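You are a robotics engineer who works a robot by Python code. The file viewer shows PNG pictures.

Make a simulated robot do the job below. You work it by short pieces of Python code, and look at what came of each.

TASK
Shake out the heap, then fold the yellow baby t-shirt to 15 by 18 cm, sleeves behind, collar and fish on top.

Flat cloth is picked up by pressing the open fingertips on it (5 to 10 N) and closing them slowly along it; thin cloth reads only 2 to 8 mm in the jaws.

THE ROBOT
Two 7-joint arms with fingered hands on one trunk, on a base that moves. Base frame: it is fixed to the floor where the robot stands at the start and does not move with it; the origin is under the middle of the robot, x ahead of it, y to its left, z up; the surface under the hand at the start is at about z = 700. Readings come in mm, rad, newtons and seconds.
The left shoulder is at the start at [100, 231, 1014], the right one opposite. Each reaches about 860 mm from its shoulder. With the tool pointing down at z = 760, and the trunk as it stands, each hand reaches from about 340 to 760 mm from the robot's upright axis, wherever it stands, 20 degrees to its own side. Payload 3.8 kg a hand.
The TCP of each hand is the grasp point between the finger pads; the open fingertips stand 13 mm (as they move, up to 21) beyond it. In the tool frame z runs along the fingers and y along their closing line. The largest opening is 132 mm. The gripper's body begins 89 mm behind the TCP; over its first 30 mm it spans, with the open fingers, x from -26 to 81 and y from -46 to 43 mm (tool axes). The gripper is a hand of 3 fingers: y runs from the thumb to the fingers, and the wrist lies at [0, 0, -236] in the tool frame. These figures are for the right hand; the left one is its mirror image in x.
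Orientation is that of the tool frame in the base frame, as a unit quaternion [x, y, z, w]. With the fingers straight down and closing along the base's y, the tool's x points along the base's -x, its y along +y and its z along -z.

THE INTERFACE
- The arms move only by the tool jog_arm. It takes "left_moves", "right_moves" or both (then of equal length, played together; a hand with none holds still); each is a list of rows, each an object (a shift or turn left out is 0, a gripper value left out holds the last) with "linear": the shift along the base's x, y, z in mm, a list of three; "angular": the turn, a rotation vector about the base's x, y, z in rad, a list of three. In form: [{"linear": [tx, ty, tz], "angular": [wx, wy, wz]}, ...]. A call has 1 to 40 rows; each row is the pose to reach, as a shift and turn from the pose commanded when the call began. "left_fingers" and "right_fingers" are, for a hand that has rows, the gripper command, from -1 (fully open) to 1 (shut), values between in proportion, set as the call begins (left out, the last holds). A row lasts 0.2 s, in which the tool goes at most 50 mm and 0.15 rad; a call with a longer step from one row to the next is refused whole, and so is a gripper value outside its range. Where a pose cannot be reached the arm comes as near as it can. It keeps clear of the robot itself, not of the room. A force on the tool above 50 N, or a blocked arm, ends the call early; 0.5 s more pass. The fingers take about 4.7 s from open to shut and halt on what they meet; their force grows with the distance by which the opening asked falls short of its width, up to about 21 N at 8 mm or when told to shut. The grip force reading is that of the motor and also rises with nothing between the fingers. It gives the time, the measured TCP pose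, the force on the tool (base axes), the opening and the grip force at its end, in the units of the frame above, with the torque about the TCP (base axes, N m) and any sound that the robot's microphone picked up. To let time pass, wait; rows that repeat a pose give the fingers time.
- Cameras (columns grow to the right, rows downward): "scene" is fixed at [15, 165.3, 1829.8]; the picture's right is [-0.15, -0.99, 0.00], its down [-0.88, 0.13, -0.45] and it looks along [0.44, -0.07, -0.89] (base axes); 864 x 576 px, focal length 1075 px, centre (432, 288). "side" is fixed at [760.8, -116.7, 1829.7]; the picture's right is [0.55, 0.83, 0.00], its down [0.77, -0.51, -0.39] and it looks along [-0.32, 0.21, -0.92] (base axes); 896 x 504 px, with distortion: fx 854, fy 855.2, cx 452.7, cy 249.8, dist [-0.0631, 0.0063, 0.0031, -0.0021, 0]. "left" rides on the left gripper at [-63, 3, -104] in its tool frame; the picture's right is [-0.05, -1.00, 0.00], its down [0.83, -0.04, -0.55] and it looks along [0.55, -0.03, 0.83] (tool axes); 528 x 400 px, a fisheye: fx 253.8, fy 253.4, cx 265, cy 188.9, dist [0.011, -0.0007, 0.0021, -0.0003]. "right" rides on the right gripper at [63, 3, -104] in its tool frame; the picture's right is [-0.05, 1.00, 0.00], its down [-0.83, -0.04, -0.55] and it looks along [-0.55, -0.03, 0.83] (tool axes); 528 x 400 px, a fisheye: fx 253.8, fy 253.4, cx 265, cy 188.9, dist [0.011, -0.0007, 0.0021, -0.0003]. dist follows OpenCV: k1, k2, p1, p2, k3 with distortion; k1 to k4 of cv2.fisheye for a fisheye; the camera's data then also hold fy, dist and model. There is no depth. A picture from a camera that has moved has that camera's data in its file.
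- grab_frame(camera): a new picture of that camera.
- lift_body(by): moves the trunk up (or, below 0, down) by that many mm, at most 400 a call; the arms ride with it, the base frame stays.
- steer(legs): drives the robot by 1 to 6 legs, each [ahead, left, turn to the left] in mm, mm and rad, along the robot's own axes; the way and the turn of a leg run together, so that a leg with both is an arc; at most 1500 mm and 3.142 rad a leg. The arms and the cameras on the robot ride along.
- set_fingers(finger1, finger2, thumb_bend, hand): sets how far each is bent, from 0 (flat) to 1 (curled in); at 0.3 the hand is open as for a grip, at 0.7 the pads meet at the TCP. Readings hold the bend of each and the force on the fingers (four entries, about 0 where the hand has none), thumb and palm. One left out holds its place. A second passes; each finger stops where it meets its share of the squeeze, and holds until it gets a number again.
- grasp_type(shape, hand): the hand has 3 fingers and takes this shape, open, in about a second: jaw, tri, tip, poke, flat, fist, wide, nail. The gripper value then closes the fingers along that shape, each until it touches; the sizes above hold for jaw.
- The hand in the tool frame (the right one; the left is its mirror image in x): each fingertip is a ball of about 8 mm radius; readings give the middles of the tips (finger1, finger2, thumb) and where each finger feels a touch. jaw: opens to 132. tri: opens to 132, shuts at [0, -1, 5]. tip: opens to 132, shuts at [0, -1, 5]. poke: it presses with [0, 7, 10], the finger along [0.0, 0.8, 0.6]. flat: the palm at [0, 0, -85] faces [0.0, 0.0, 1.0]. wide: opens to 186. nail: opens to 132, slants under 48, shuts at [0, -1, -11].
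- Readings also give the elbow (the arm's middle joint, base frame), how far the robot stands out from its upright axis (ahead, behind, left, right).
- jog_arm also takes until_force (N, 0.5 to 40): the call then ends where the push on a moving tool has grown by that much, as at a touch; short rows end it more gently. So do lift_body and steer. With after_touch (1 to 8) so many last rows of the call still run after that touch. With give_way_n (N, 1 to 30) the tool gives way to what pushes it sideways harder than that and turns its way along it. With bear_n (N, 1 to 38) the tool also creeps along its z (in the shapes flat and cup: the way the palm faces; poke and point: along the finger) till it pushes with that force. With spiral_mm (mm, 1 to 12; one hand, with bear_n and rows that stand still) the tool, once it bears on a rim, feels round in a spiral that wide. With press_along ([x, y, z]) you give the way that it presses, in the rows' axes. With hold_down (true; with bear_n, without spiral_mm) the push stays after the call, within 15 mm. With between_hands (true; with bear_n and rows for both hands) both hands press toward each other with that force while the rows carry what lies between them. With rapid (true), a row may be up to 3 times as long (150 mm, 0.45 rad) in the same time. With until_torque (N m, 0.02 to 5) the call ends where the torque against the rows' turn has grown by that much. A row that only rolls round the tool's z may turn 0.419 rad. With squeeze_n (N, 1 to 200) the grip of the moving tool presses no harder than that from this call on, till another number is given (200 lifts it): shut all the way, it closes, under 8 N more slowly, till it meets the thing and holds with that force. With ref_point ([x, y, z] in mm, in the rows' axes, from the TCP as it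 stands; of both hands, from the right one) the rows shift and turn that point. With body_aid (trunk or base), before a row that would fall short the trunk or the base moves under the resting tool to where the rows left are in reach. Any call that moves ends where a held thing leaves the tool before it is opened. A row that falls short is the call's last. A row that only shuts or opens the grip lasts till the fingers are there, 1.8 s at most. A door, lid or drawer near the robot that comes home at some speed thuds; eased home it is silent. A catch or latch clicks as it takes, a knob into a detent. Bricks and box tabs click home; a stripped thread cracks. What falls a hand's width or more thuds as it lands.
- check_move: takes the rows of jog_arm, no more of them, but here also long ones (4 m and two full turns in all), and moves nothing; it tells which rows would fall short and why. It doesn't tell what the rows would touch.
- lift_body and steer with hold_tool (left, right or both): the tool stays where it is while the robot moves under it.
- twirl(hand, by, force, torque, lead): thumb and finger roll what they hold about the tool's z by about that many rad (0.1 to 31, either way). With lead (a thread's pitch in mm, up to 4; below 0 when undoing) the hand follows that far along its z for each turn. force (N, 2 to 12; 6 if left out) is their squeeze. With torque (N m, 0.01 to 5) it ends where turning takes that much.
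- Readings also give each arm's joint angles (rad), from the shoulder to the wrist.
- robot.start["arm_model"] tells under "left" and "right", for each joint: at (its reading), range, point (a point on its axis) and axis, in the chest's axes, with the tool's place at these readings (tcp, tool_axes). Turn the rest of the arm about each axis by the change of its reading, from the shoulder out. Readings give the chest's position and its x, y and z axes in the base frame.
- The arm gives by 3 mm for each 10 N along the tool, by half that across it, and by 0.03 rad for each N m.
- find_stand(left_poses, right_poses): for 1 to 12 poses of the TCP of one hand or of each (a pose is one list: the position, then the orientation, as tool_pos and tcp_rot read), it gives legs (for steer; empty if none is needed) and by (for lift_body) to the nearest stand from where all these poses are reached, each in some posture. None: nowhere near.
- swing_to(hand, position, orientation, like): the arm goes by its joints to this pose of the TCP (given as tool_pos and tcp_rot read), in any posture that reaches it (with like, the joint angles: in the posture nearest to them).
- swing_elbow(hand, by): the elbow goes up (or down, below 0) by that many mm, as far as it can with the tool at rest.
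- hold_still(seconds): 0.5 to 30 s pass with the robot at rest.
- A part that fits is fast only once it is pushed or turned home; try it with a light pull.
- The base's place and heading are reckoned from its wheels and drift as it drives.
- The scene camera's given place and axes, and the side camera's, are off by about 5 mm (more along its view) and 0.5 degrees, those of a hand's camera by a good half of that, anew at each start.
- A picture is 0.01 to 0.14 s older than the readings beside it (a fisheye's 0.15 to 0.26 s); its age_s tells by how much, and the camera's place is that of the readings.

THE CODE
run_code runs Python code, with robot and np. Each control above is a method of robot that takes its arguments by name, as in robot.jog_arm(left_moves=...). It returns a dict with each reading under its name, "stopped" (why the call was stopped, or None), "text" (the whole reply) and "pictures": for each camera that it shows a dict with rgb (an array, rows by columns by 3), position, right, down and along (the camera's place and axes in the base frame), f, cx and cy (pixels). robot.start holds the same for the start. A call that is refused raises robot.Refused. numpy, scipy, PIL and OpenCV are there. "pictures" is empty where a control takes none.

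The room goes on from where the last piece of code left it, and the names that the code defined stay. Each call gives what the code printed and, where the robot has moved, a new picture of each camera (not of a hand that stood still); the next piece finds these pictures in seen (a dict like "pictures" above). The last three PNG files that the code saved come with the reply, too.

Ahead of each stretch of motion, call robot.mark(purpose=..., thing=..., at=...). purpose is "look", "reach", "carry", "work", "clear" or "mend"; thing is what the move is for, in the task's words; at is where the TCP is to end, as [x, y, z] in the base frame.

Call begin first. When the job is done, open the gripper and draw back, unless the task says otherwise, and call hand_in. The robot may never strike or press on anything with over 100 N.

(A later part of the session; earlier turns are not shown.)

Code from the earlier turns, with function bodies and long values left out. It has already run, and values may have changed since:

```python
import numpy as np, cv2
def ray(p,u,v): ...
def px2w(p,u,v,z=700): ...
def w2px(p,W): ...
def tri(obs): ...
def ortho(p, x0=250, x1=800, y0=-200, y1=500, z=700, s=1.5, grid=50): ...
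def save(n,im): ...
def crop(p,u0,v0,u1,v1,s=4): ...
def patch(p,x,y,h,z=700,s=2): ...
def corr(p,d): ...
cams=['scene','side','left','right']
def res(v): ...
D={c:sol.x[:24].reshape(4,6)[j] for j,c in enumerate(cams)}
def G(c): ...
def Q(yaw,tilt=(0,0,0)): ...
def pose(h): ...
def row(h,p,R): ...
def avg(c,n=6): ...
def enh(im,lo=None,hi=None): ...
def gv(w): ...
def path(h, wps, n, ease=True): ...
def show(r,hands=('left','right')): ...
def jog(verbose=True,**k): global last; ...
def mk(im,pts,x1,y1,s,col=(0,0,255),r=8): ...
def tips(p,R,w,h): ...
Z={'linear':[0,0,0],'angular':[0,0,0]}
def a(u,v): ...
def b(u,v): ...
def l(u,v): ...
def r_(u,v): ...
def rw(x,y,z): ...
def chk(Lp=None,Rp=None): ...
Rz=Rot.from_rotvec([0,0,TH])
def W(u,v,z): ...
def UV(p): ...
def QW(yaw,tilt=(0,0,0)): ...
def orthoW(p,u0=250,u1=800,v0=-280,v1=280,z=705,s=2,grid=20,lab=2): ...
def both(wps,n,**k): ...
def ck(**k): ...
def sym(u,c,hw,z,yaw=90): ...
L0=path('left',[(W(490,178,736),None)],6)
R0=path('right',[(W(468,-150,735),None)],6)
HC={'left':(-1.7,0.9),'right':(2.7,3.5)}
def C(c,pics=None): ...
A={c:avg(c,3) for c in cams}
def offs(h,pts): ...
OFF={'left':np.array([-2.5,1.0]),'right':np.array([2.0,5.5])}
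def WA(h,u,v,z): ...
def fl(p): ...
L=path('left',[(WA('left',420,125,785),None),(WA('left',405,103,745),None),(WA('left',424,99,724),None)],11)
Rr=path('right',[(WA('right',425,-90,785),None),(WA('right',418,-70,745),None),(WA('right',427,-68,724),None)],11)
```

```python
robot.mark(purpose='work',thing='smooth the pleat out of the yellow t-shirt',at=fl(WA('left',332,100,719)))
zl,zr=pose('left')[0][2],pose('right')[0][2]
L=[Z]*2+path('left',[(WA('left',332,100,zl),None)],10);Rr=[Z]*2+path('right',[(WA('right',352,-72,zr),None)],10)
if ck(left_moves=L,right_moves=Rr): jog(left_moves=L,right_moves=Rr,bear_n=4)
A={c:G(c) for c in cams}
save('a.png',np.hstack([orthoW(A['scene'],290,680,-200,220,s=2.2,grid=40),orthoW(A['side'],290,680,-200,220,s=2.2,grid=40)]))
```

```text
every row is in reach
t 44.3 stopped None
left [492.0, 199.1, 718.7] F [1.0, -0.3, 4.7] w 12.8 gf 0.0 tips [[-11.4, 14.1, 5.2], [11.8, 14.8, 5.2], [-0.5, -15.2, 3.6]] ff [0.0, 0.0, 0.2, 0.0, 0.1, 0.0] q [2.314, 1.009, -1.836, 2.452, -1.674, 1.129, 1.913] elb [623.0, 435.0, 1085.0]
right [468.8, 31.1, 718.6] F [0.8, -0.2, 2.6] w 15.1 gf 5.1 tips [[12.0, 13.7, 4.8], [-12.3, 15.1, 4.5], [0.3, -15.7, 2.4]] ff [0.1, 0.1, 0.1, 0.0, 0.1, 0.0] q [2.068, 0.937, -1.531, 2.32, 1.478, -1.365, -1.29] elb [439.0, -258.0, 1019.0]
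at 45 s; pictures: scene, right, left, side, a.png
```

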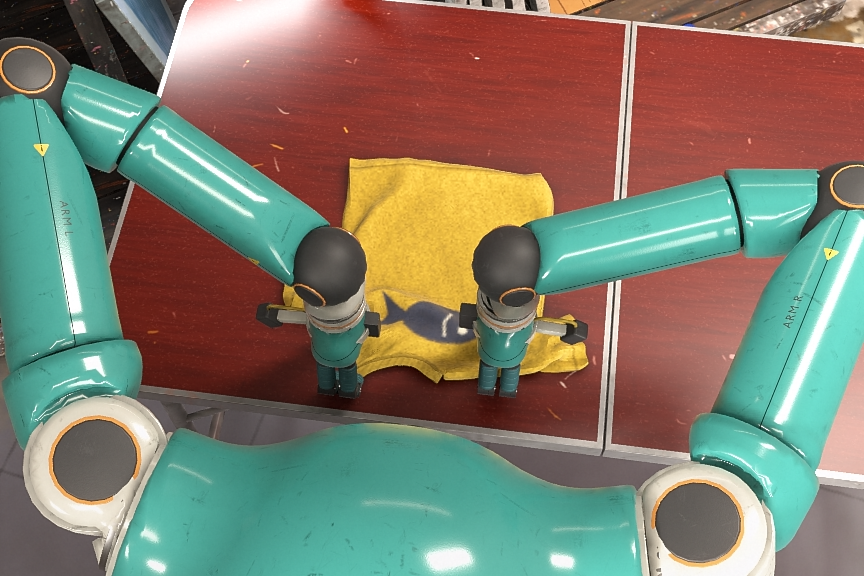

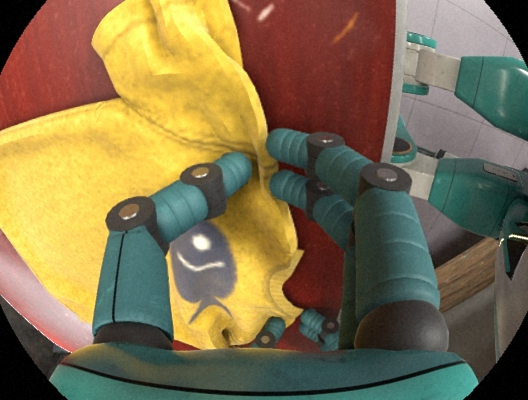

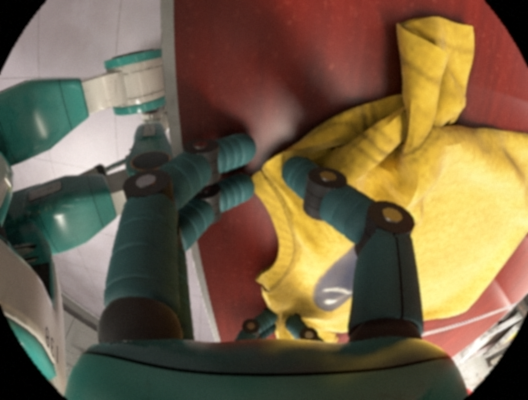

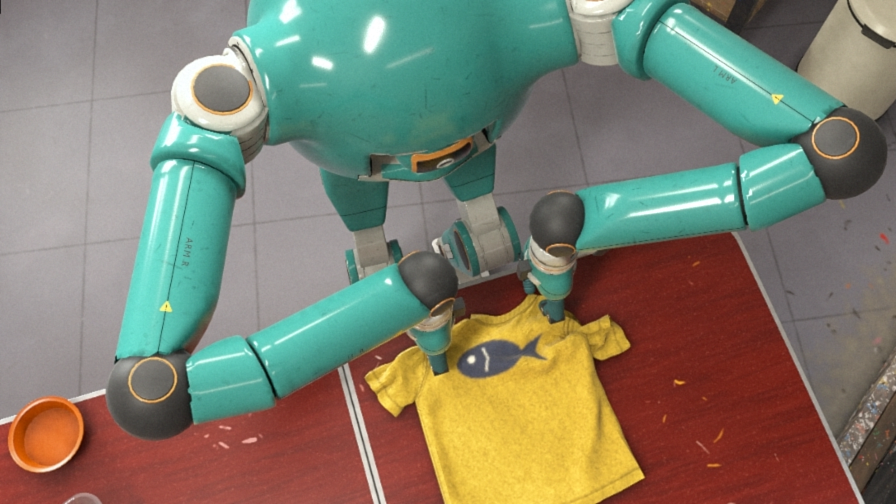

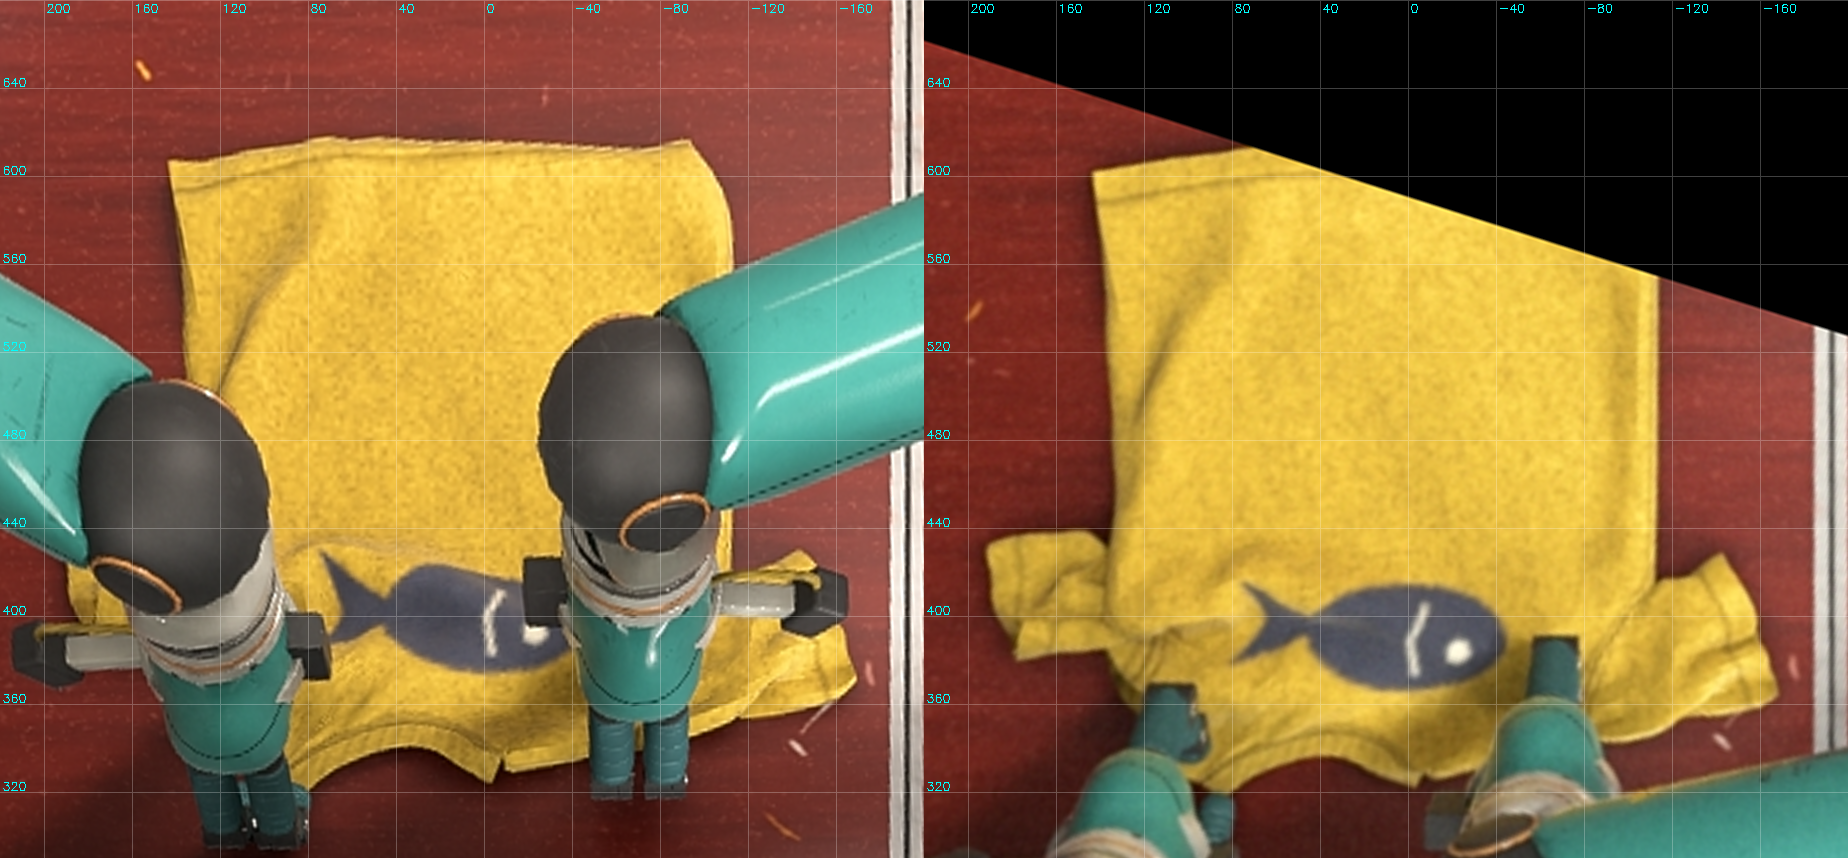

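```python
A={c:avg(c,3) for c in cams}
save('a.png',np.hstack([orthoW(A['left'],300,470,20,220,s=4.5,z=710),orthoW(A['right'],300,470,-180,20,s=4.5,z=710)]))
save('b.png',crop(A['left'],220,0,500,260,5))
save('c.png',crop(A['side'],500,280,640,390,9))
```

```text
at 45 s; pictures: a.png, b.png, c.png
```

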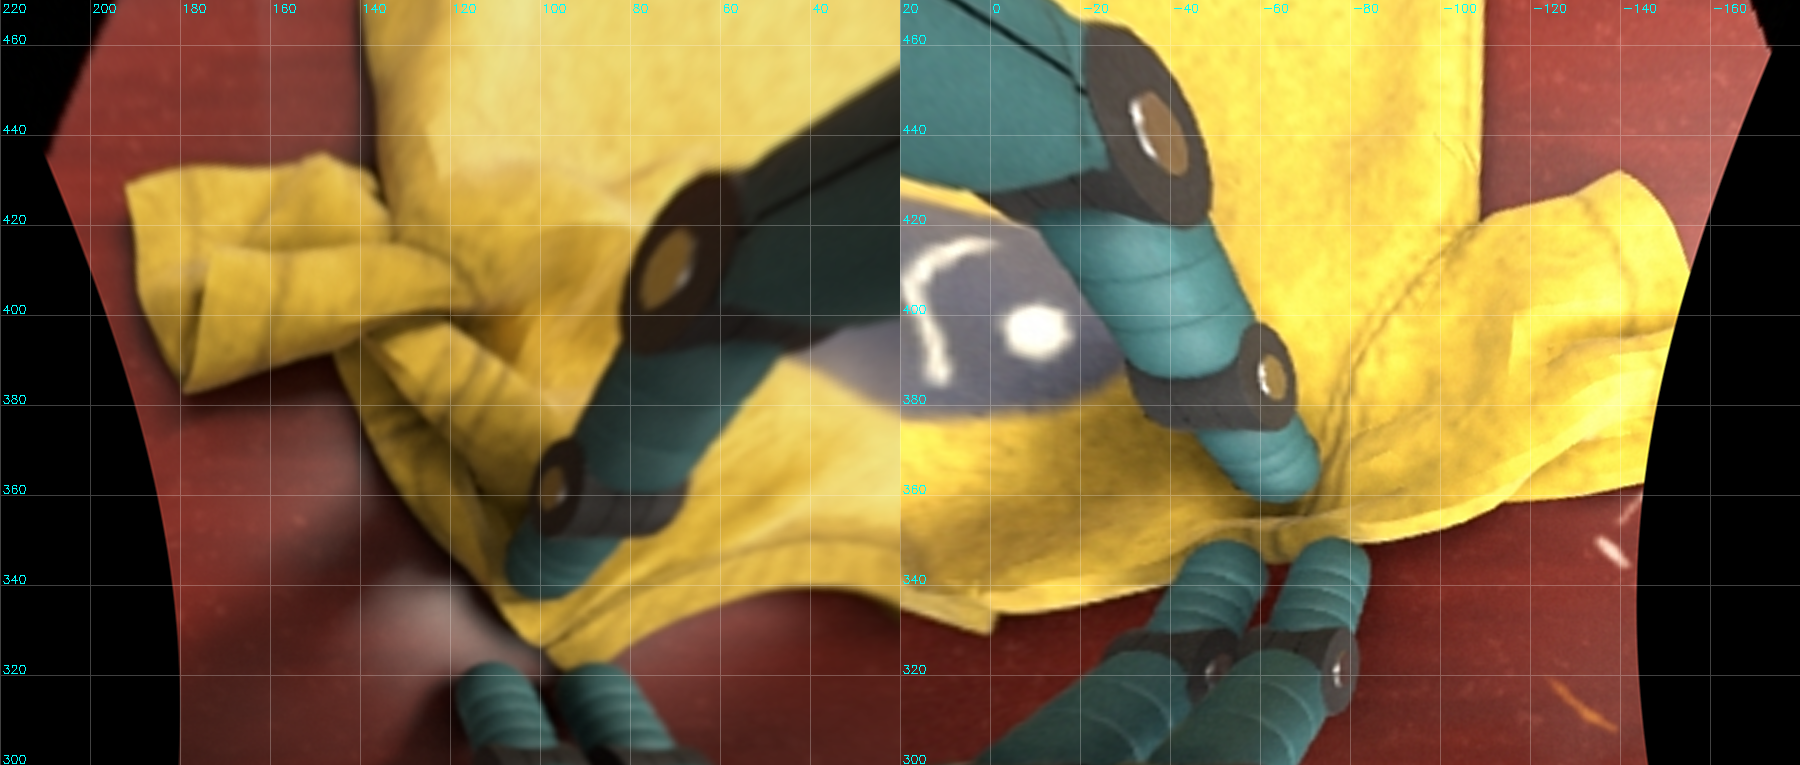

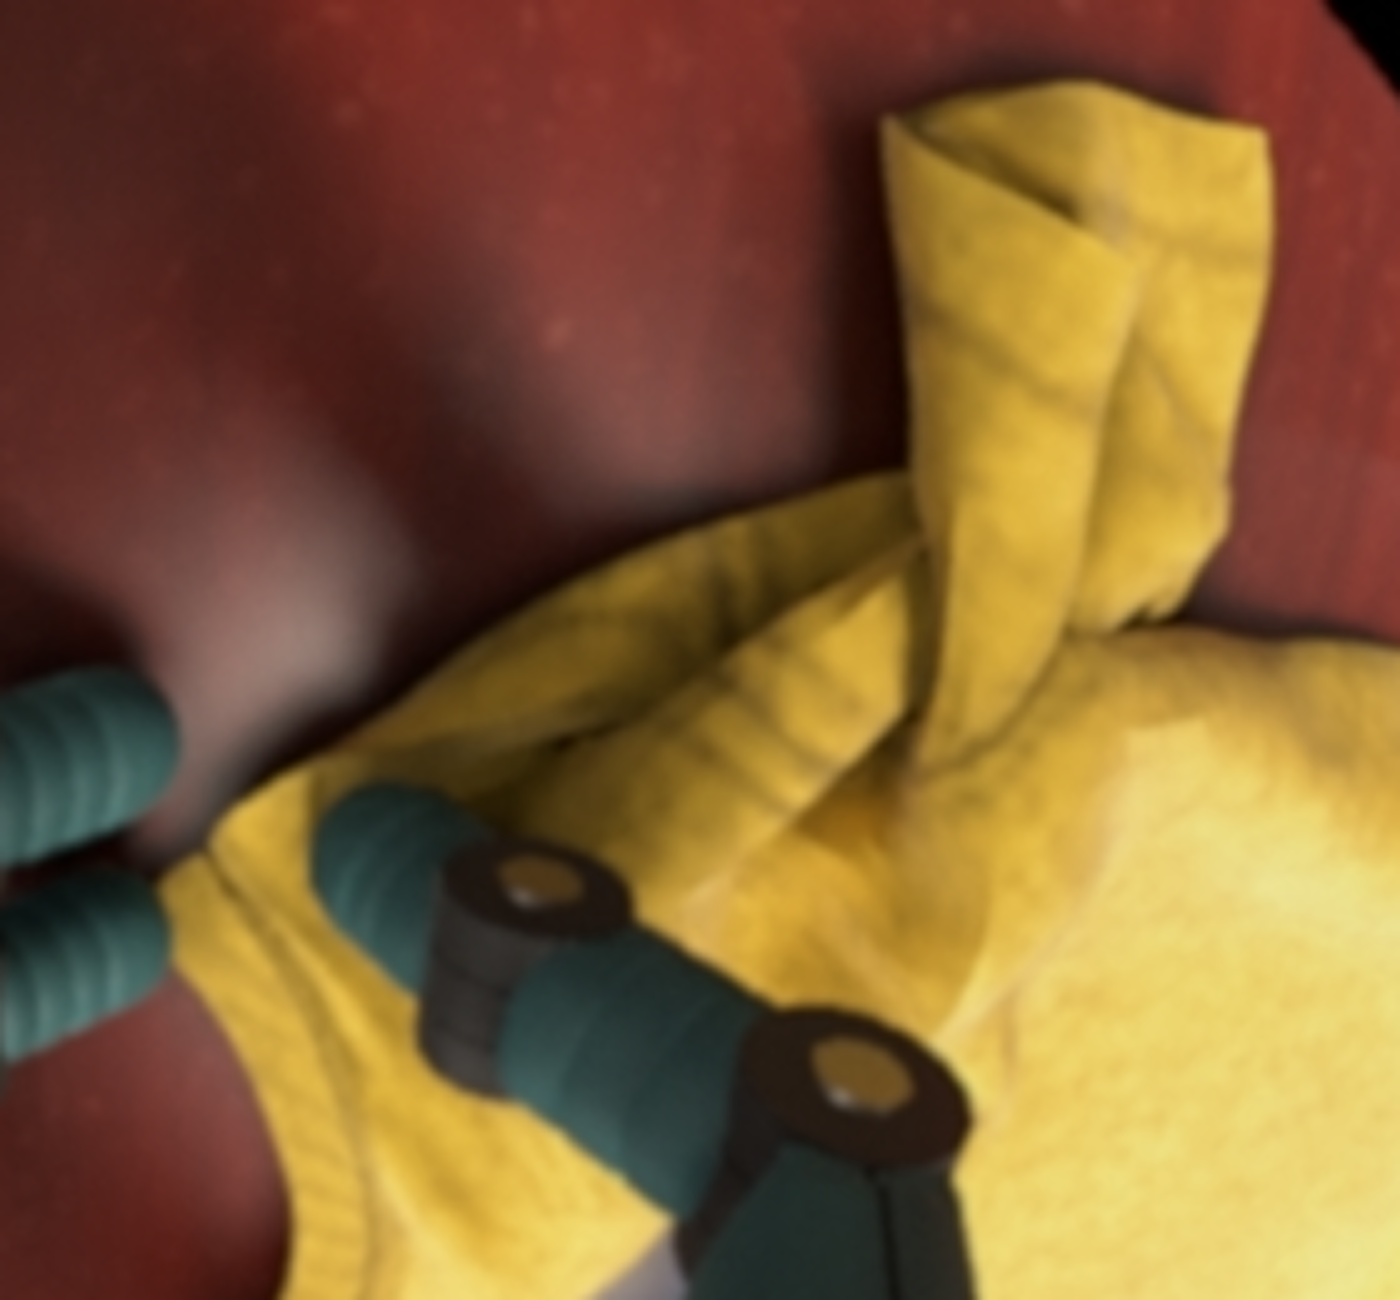

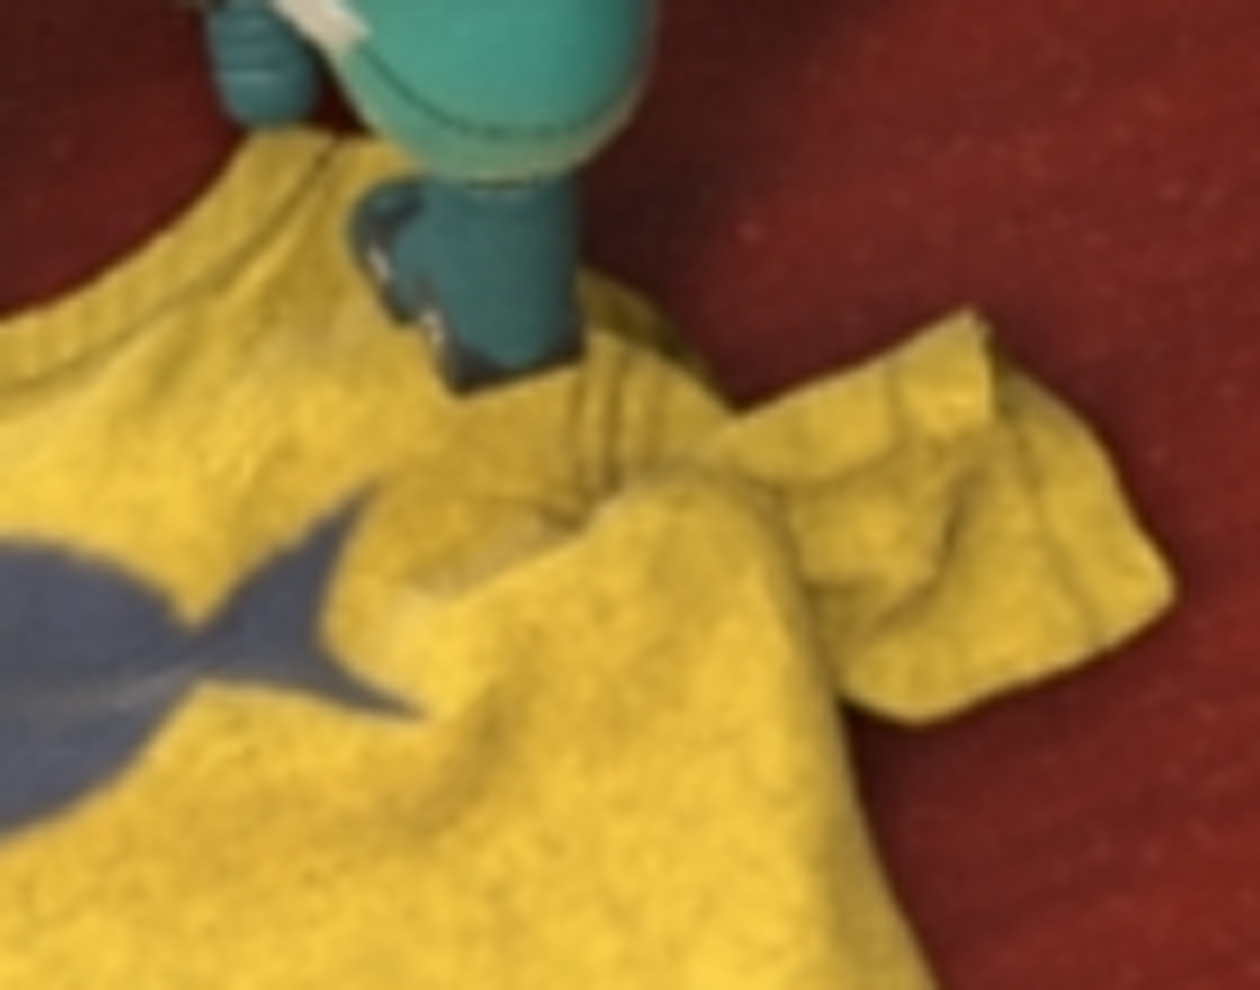

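```python
robot.mark(purpose='reach',thing='shoulders of the yellow t-shirt',at=fl(W(377,116,719)))
L=path('left',[(W(333,102,742),QW(85)),(W(360,111,752),QW(55)),(W(376,116,742),QW(35)),(W(377,116,723),QW(32))],11)
Rr=path('right',[(W(355,-66,738),QW(91)),(W(362,-62,744),QW(95)),(W(366,-58,738),QW(99)),(W(366,-57,723),QW(100))],11)
if ck(left_moves=L,right_moves=Rr):
    jog(left_moves=L[:1],right_moves=Rr[:1],verbose=False) if False else None
    jog(left_moves=L,right_moves=Rr,left_fingers=gv(30),right_fingers=gv(30))
    jog(left_moves=[Z]*4,right_moves=[Z]*4,bear_n=7)
A={c:G(c) for c in('left','right')}
save('a.png',np.hstack([crop(A['left'],130,20,400,290,3),crop(A['right'],130,20,400,290,3)]))
```

```text
every row is in reach
t 47.4 stopped None
left [541.5, 200.4, 721.6] F [0.0, 0.1, 0.0] w 30.4 gf 0.2 tips [[-12.3, 23.1, 5.4], [12.1, 22.5, 5.2], [-0.4, -24.4, 3.9]] ff [0.0, 0.0, 0.0, 0.0, 0.0, 0.0] q [2.302, 1.082, -1.831, 2.32, -1.593, 1.141, 0.672] elb [619.0, 458.1, 1084.0]
right [483.5, 37.0, 722.1] F [0.2, 0.0, 0.6] w 29.3 gf 0.1 tips [[11.3, 23.1, 4.4], [-11.7, 23.1, 4.8], [0.4, -23.8, 4.0]] ff [0.1, 0.0, 0.1, 0.0, 0.1, 0.1] q [2.072, 0.918, -1.515, 2.262, 1.503, -1.368, -1.51] elb [443.1, -253.1, 1020.0]
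t 48.8 stopped None
left [541.9, 199.6, 718.4] F [0.6, 0.1, 6.5] w 29.8 gf 0.1 tips [[-12.3, 23.1, 5.4], [12.1, 22.5, 5.2], [-0.2, -23.6, 4.1]] ff [0.0, 0.1, 0.2, 0.0, 0.0, 0.1] q [2.292, 1.08, -1.833, 2.32, -1.611, 1.134, 0.681] elb [620.0, 457.9, 1082.0]
right [483.7, 36.9, 720.0] F [0.6, -1.1, 6.8] w 31.4 gf 0.1 tips [[11.3, 23.1, 4.4], [-11.7, 23.1, 4.8], [0.4, -23.8, 4.0]] ff [0.0, 0.1, 0.0, 0.0, 0.0, 0.1] q [2.068, 0.916, -1.518, 2.265, 1.487, -1.367, -1.501] elb [443.0, -253.3, 1018.0]
at 49 s; pictures: scene, right, left, side, a.png
```

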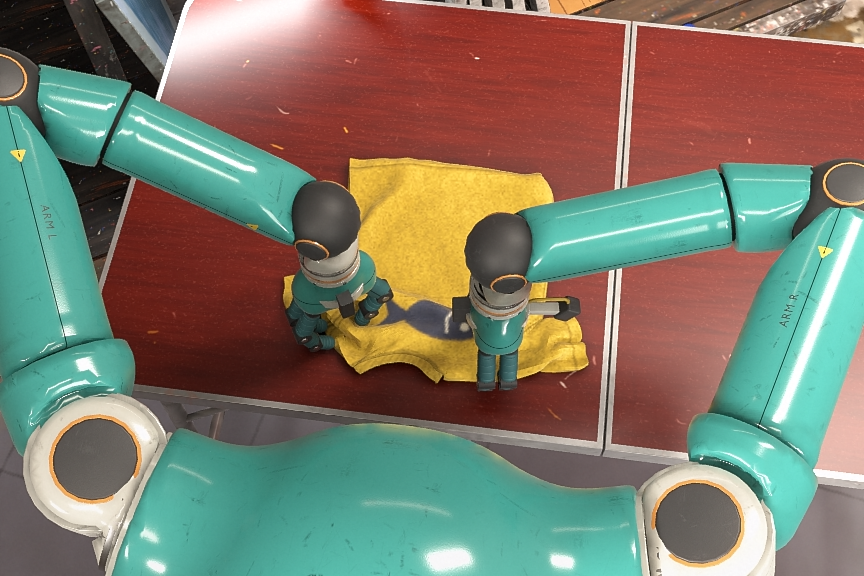

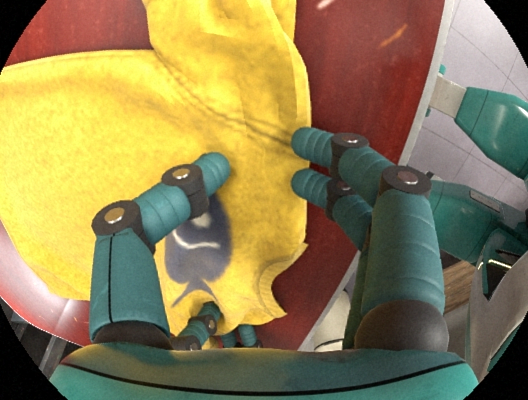

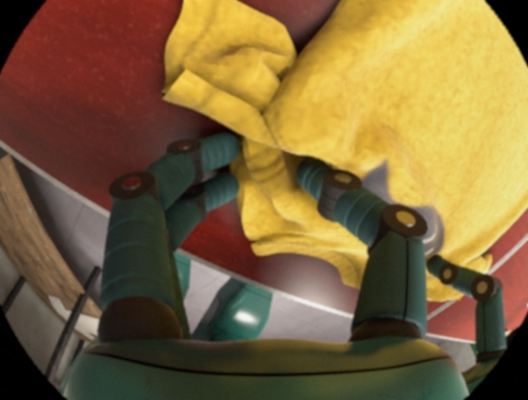

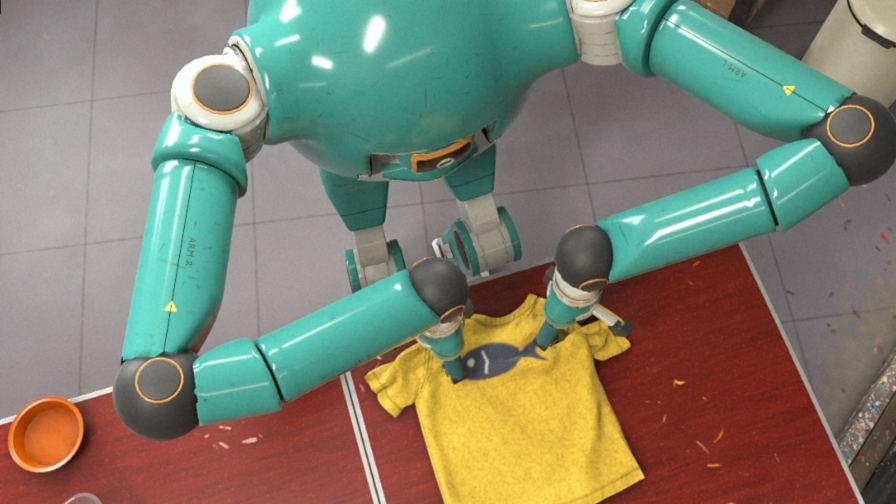

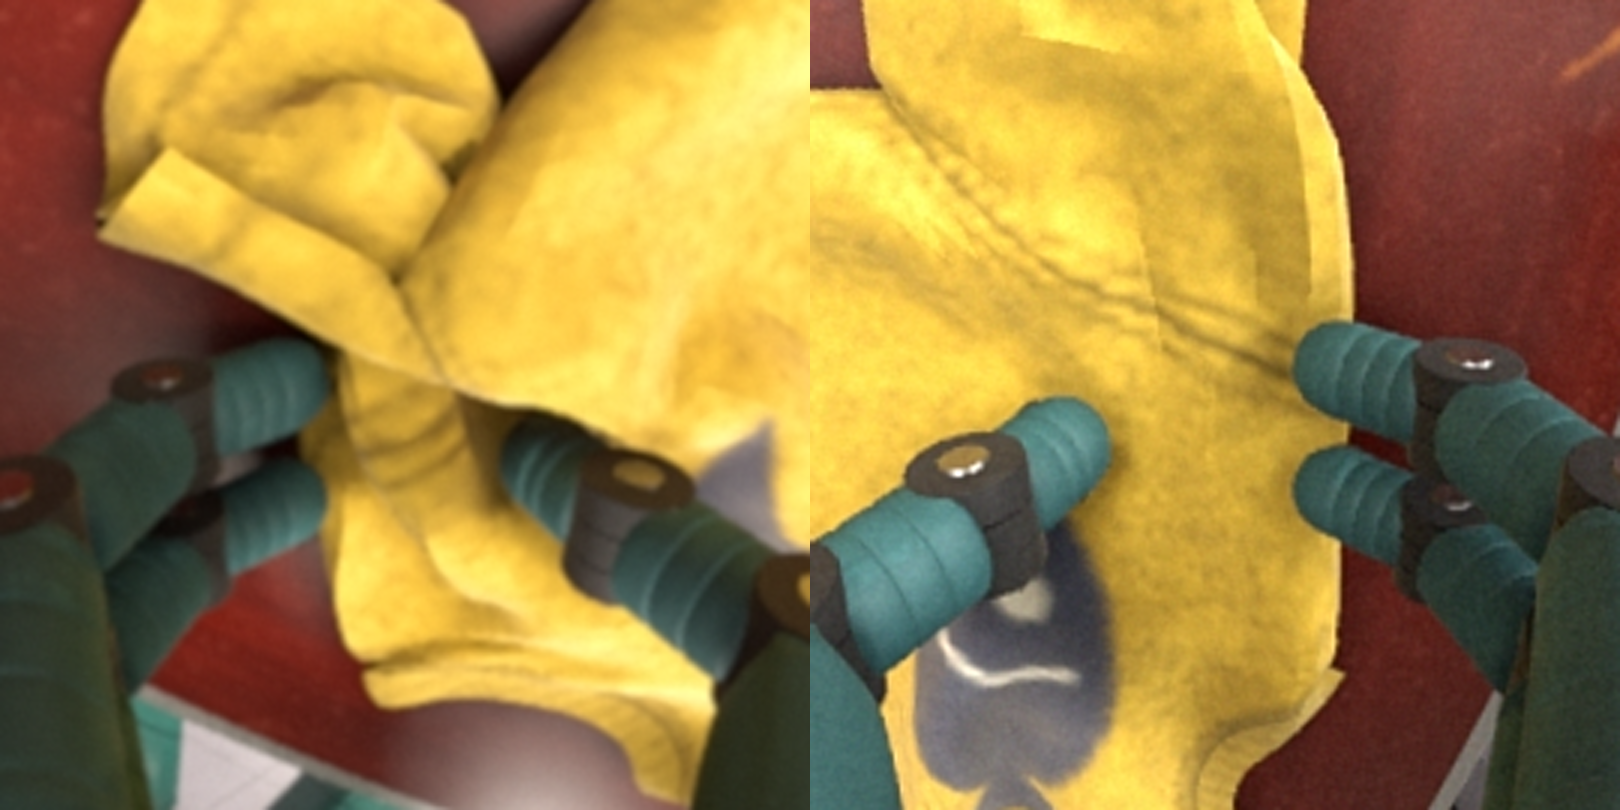

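```python
jog(left_moves=[Z]*6,right_moves=[Z]*6,bear_n=7,left_fingers=1,right_fingers=1)
A={c:G(c) for c in('left','right')}
save('a.png',np.hstack([crop(A['left'],130,20,400,290,3),crop(A['right'],130,20,400,290,3)]))
```

```text
t 52.5 stopped None
left [541.6, 199.7, 718.4] F [0.3, -0.7, 6.0] w 0.0 gf 21.0 tips [[-12.5, 1.3, 5.9], [12.4, 2.9, 5.4], [-0.2, -10.4, 4.2]] ff [0.0, 0.1, 0.0, 0.1, 0.0, 0.1] q [2.29, 1.08, -1.831, 2.32, -1.611, 1.136, 0.679] elb [619.9, 457.9, 1081.2]
right [483.9, 37.8, 719.8] F [-0.3, -1.0, 10.3] w 0.0 gf 21.2 tips [[11.5, 2.8, 4.4], [-11.7, 2.7, 5.6], [0.1, -10.3, 2.9]] ff [0.0, 0.0, 0.0, 0.0, 0.1, 0.1] q [2.066, 0.915, -1.518, 2.262, 1.489, -1.367, -1.504] elb [443.0, -253.3, 1018.0]
at 53 s; pictures: scene, right, left, side, a.png
```

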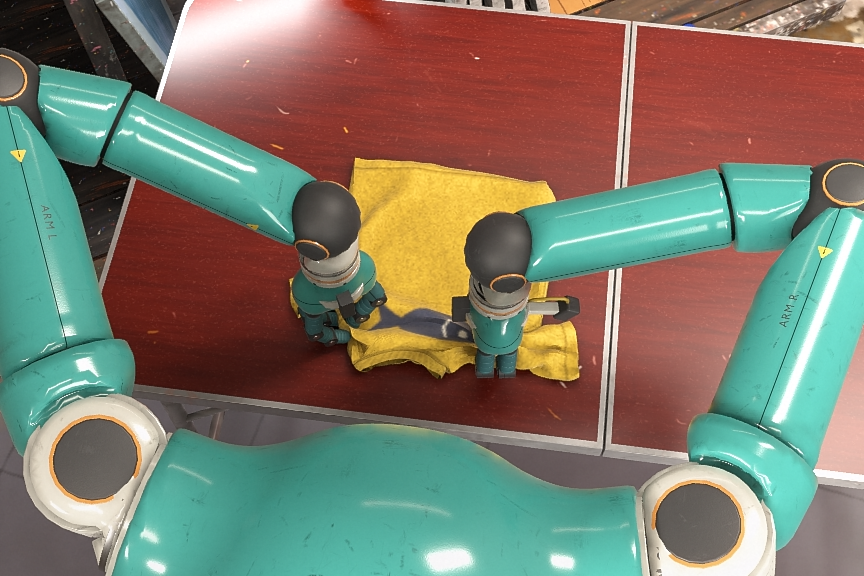

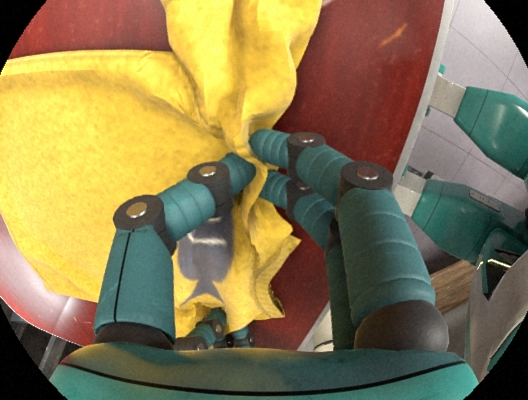

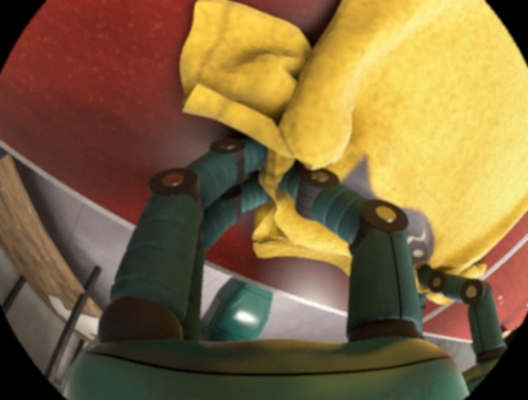

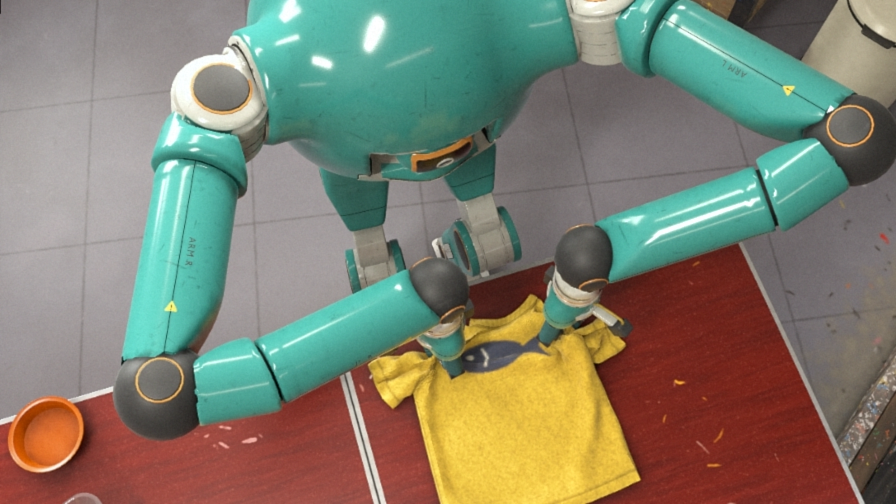

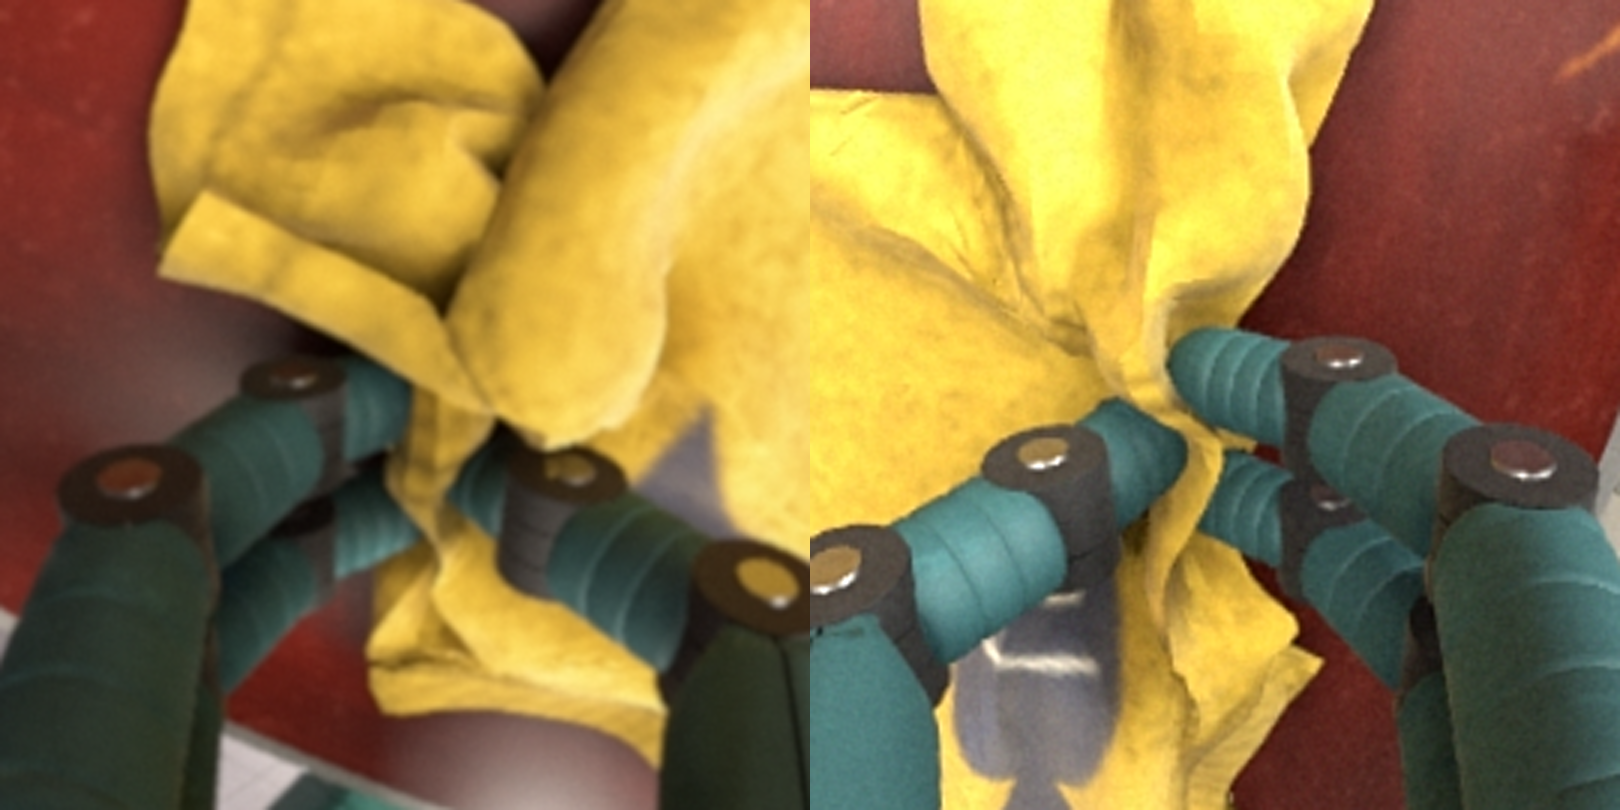

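```python
robot.mark(purpose='work',thing='lift the yellow t-shirt by its shoulders to turn it over',at=fl(W(370,112,1020)))
L=path('left',[(W(378,118,760),QW(40)),(W(385,116,900),QW(75)),(W(370,114,1020),QW(90))],15)
Rr=path('right',[(W(368,-60,760),QW(99)),(W(383,-70,900),QW(93)),(W(370,-76,1020),QW(90))],15)
if ck(left_moves=L,right_moves=Rr): 
    jog(left_moves=L,right_moves=Rr)
    A={c:G(c) for c in cams}
    save('a.png',np.hstack([crop(A['left'],100,0,430,350,2.6),crop(A['right'],100,0,430,350,2.6)]))
```

```text
every row is in reach
t 56.1 stopped None
left [533.7, 201.0, 1017.4] F [-0.9, -2.9, -0.6] w 0.0 gf 20.9 tips [[-11.6, 1.8, 5.5], [11.7, 4.0, 4.9], [-0.1, -10.8, 3.1]] ff [0.0, 0.1, 0.0, 0.1, 0.0, 0.0] q [2.719, 1.218, -1.37, 2.025, -0.864, 1.719, 1.459] elb [560.0, 492.0, 1190.9]
right [480.2, 17.5, 1017.2] F [1.4, 3.1, -0.3] w 0.0 gf 20.9 tips [[11.5, 2.8, 4.4], [-11.7, 2.7, 5.6], [0.1, -10.3, 2.9]] ff [0.0, 0.0, 0.0, 0.1, 0.1, 0.0] q [2.571, 1.079, -1.162, 1.979, 2.218, -1.794, -1.548] elb [384.9, -254.0, 1169.0]
at 57 s; pictures: scene, right, left, side, a.png
```

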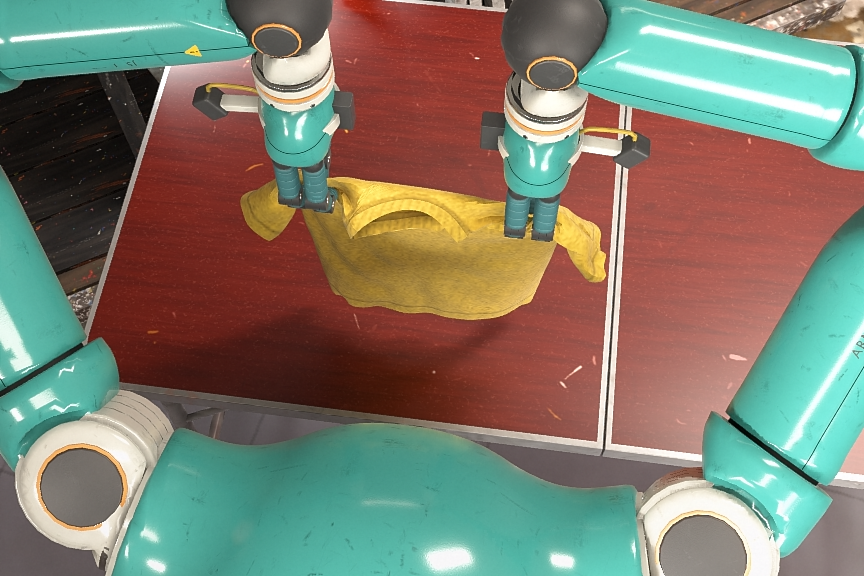

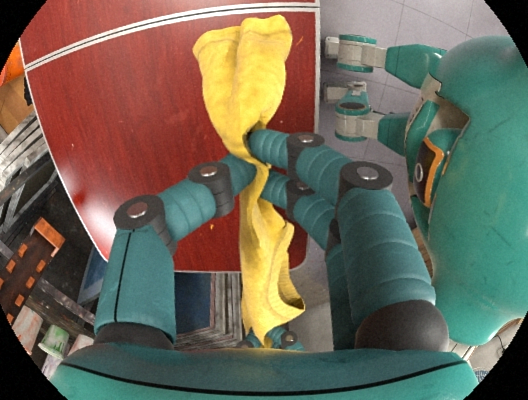

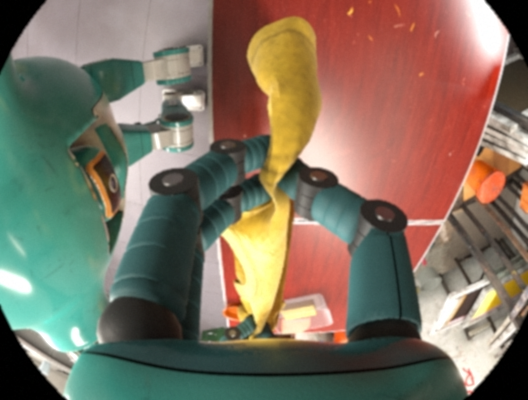

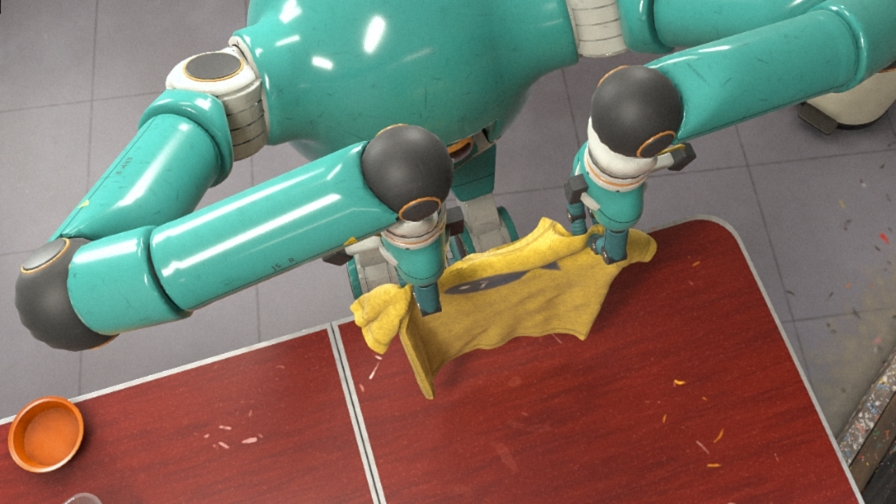

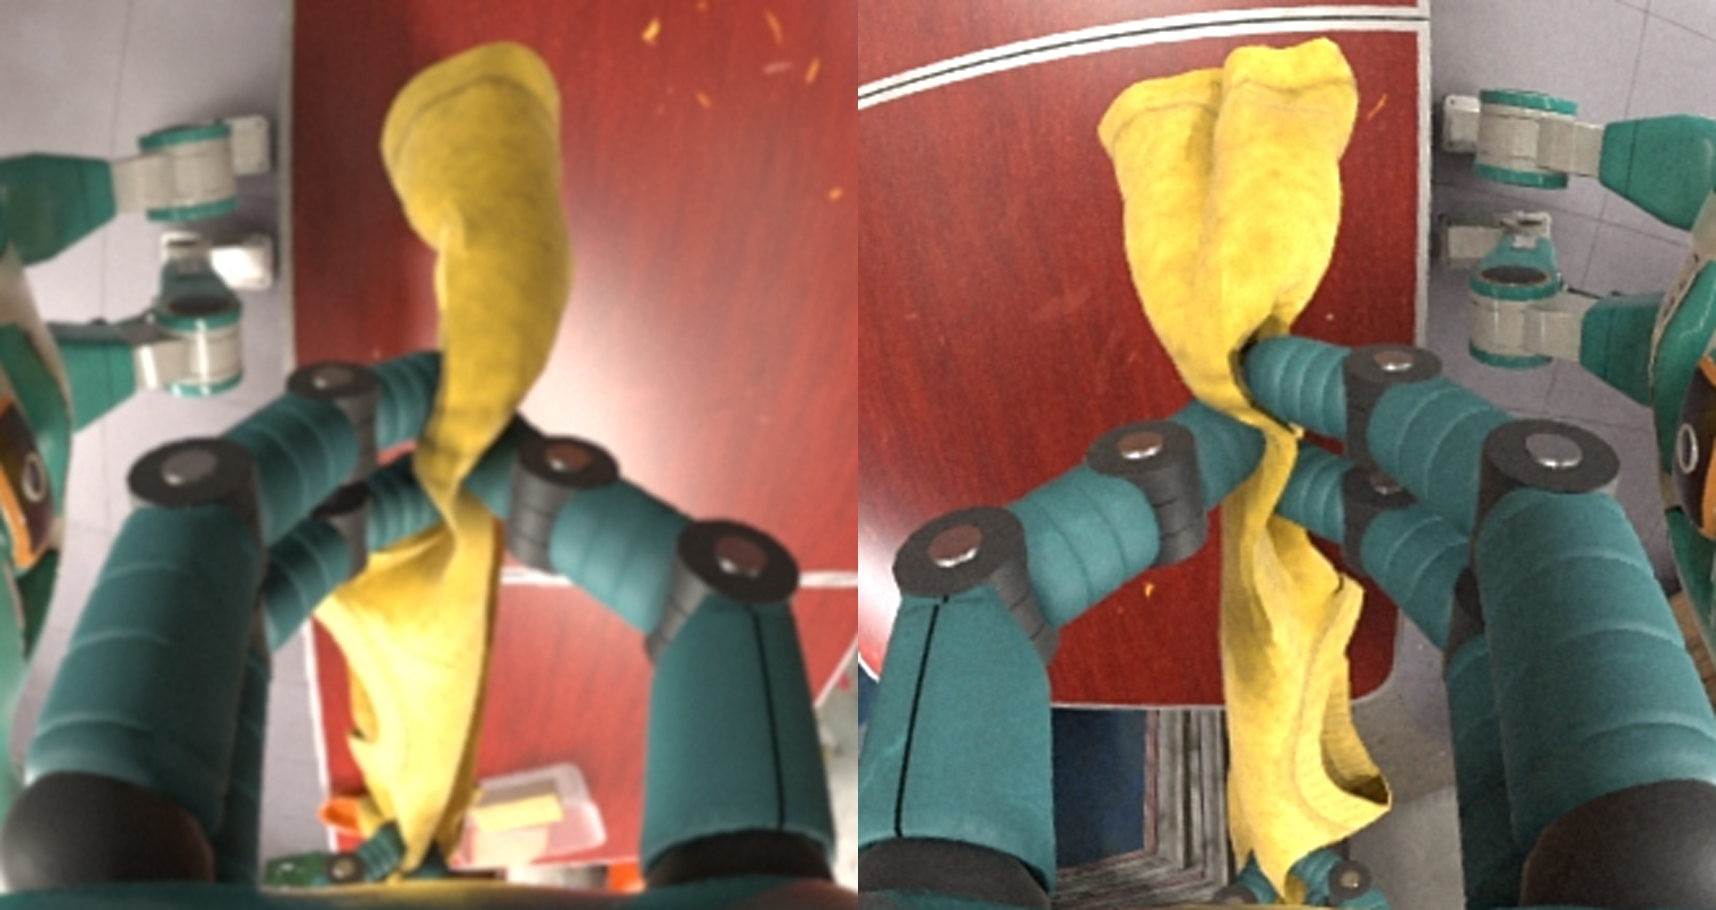

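```python
A={c:G(c) for c in cams}
save('a.png',crop(A['scene'],220,150,630,340,4));save('b.png',crop(A['side'],330,190,680,420,4))
for n,o in dict(hemR=[(A['scene'],531,298),(A['side'],431,398)],hemL=[(A['scene'],331,288),(A['side'],585,339)]).items():
    X,e=tri(o);print(n,UV(X).round(),e)
for z in(720,740,760): print(z,UV(px2w(A['side'],[431,585,440,500,550],[398,339,366,347,335],z)).round()[:,:2].tolist(),UV(px2w(A['scene'],[531,470,400,352,331],[300,320,312,305,288],z)).round()[:,:2].tolist())
```

```text
hemR [426. -94. 738.] [array([-2.5, -0.5]), array([-2.1,  0.5])]
hemL [411. 129. 734.] [array([0.3, 0.1]), array([ 0.2, -0.1])]
720 [[422.0, -91.0], [408.0, 132.0], [384.0, -67.0], [384.0, 18.0], [388.0, 89.0]] [[432.0, -98.0], [398.0, -31.0], [398.0, 49.0], [400.0, 104.0], [418.0, 132.0]]
740 [[427.0, -91.0], [413.0, 127.0], [390.0, -68.0], [389.0, 16.0], [394.0, 85.0]] [[422.0, -97.0], [389.0, -32.0], [389.0, 47.0], [391.0, 101.0], [409.0, 128.0]]
760 [[431.0, -92.0], [418.0, 122.0], [395.0, -69.0], [394.0, 13.0], [399.0, 81.0]] [[413.0, -96.0], [380.0, -33.0], [380.0, 45.0], [381.0, 98.0], [399.0, 125.0]]
at 57 s; pictures: a.png, b.png
```

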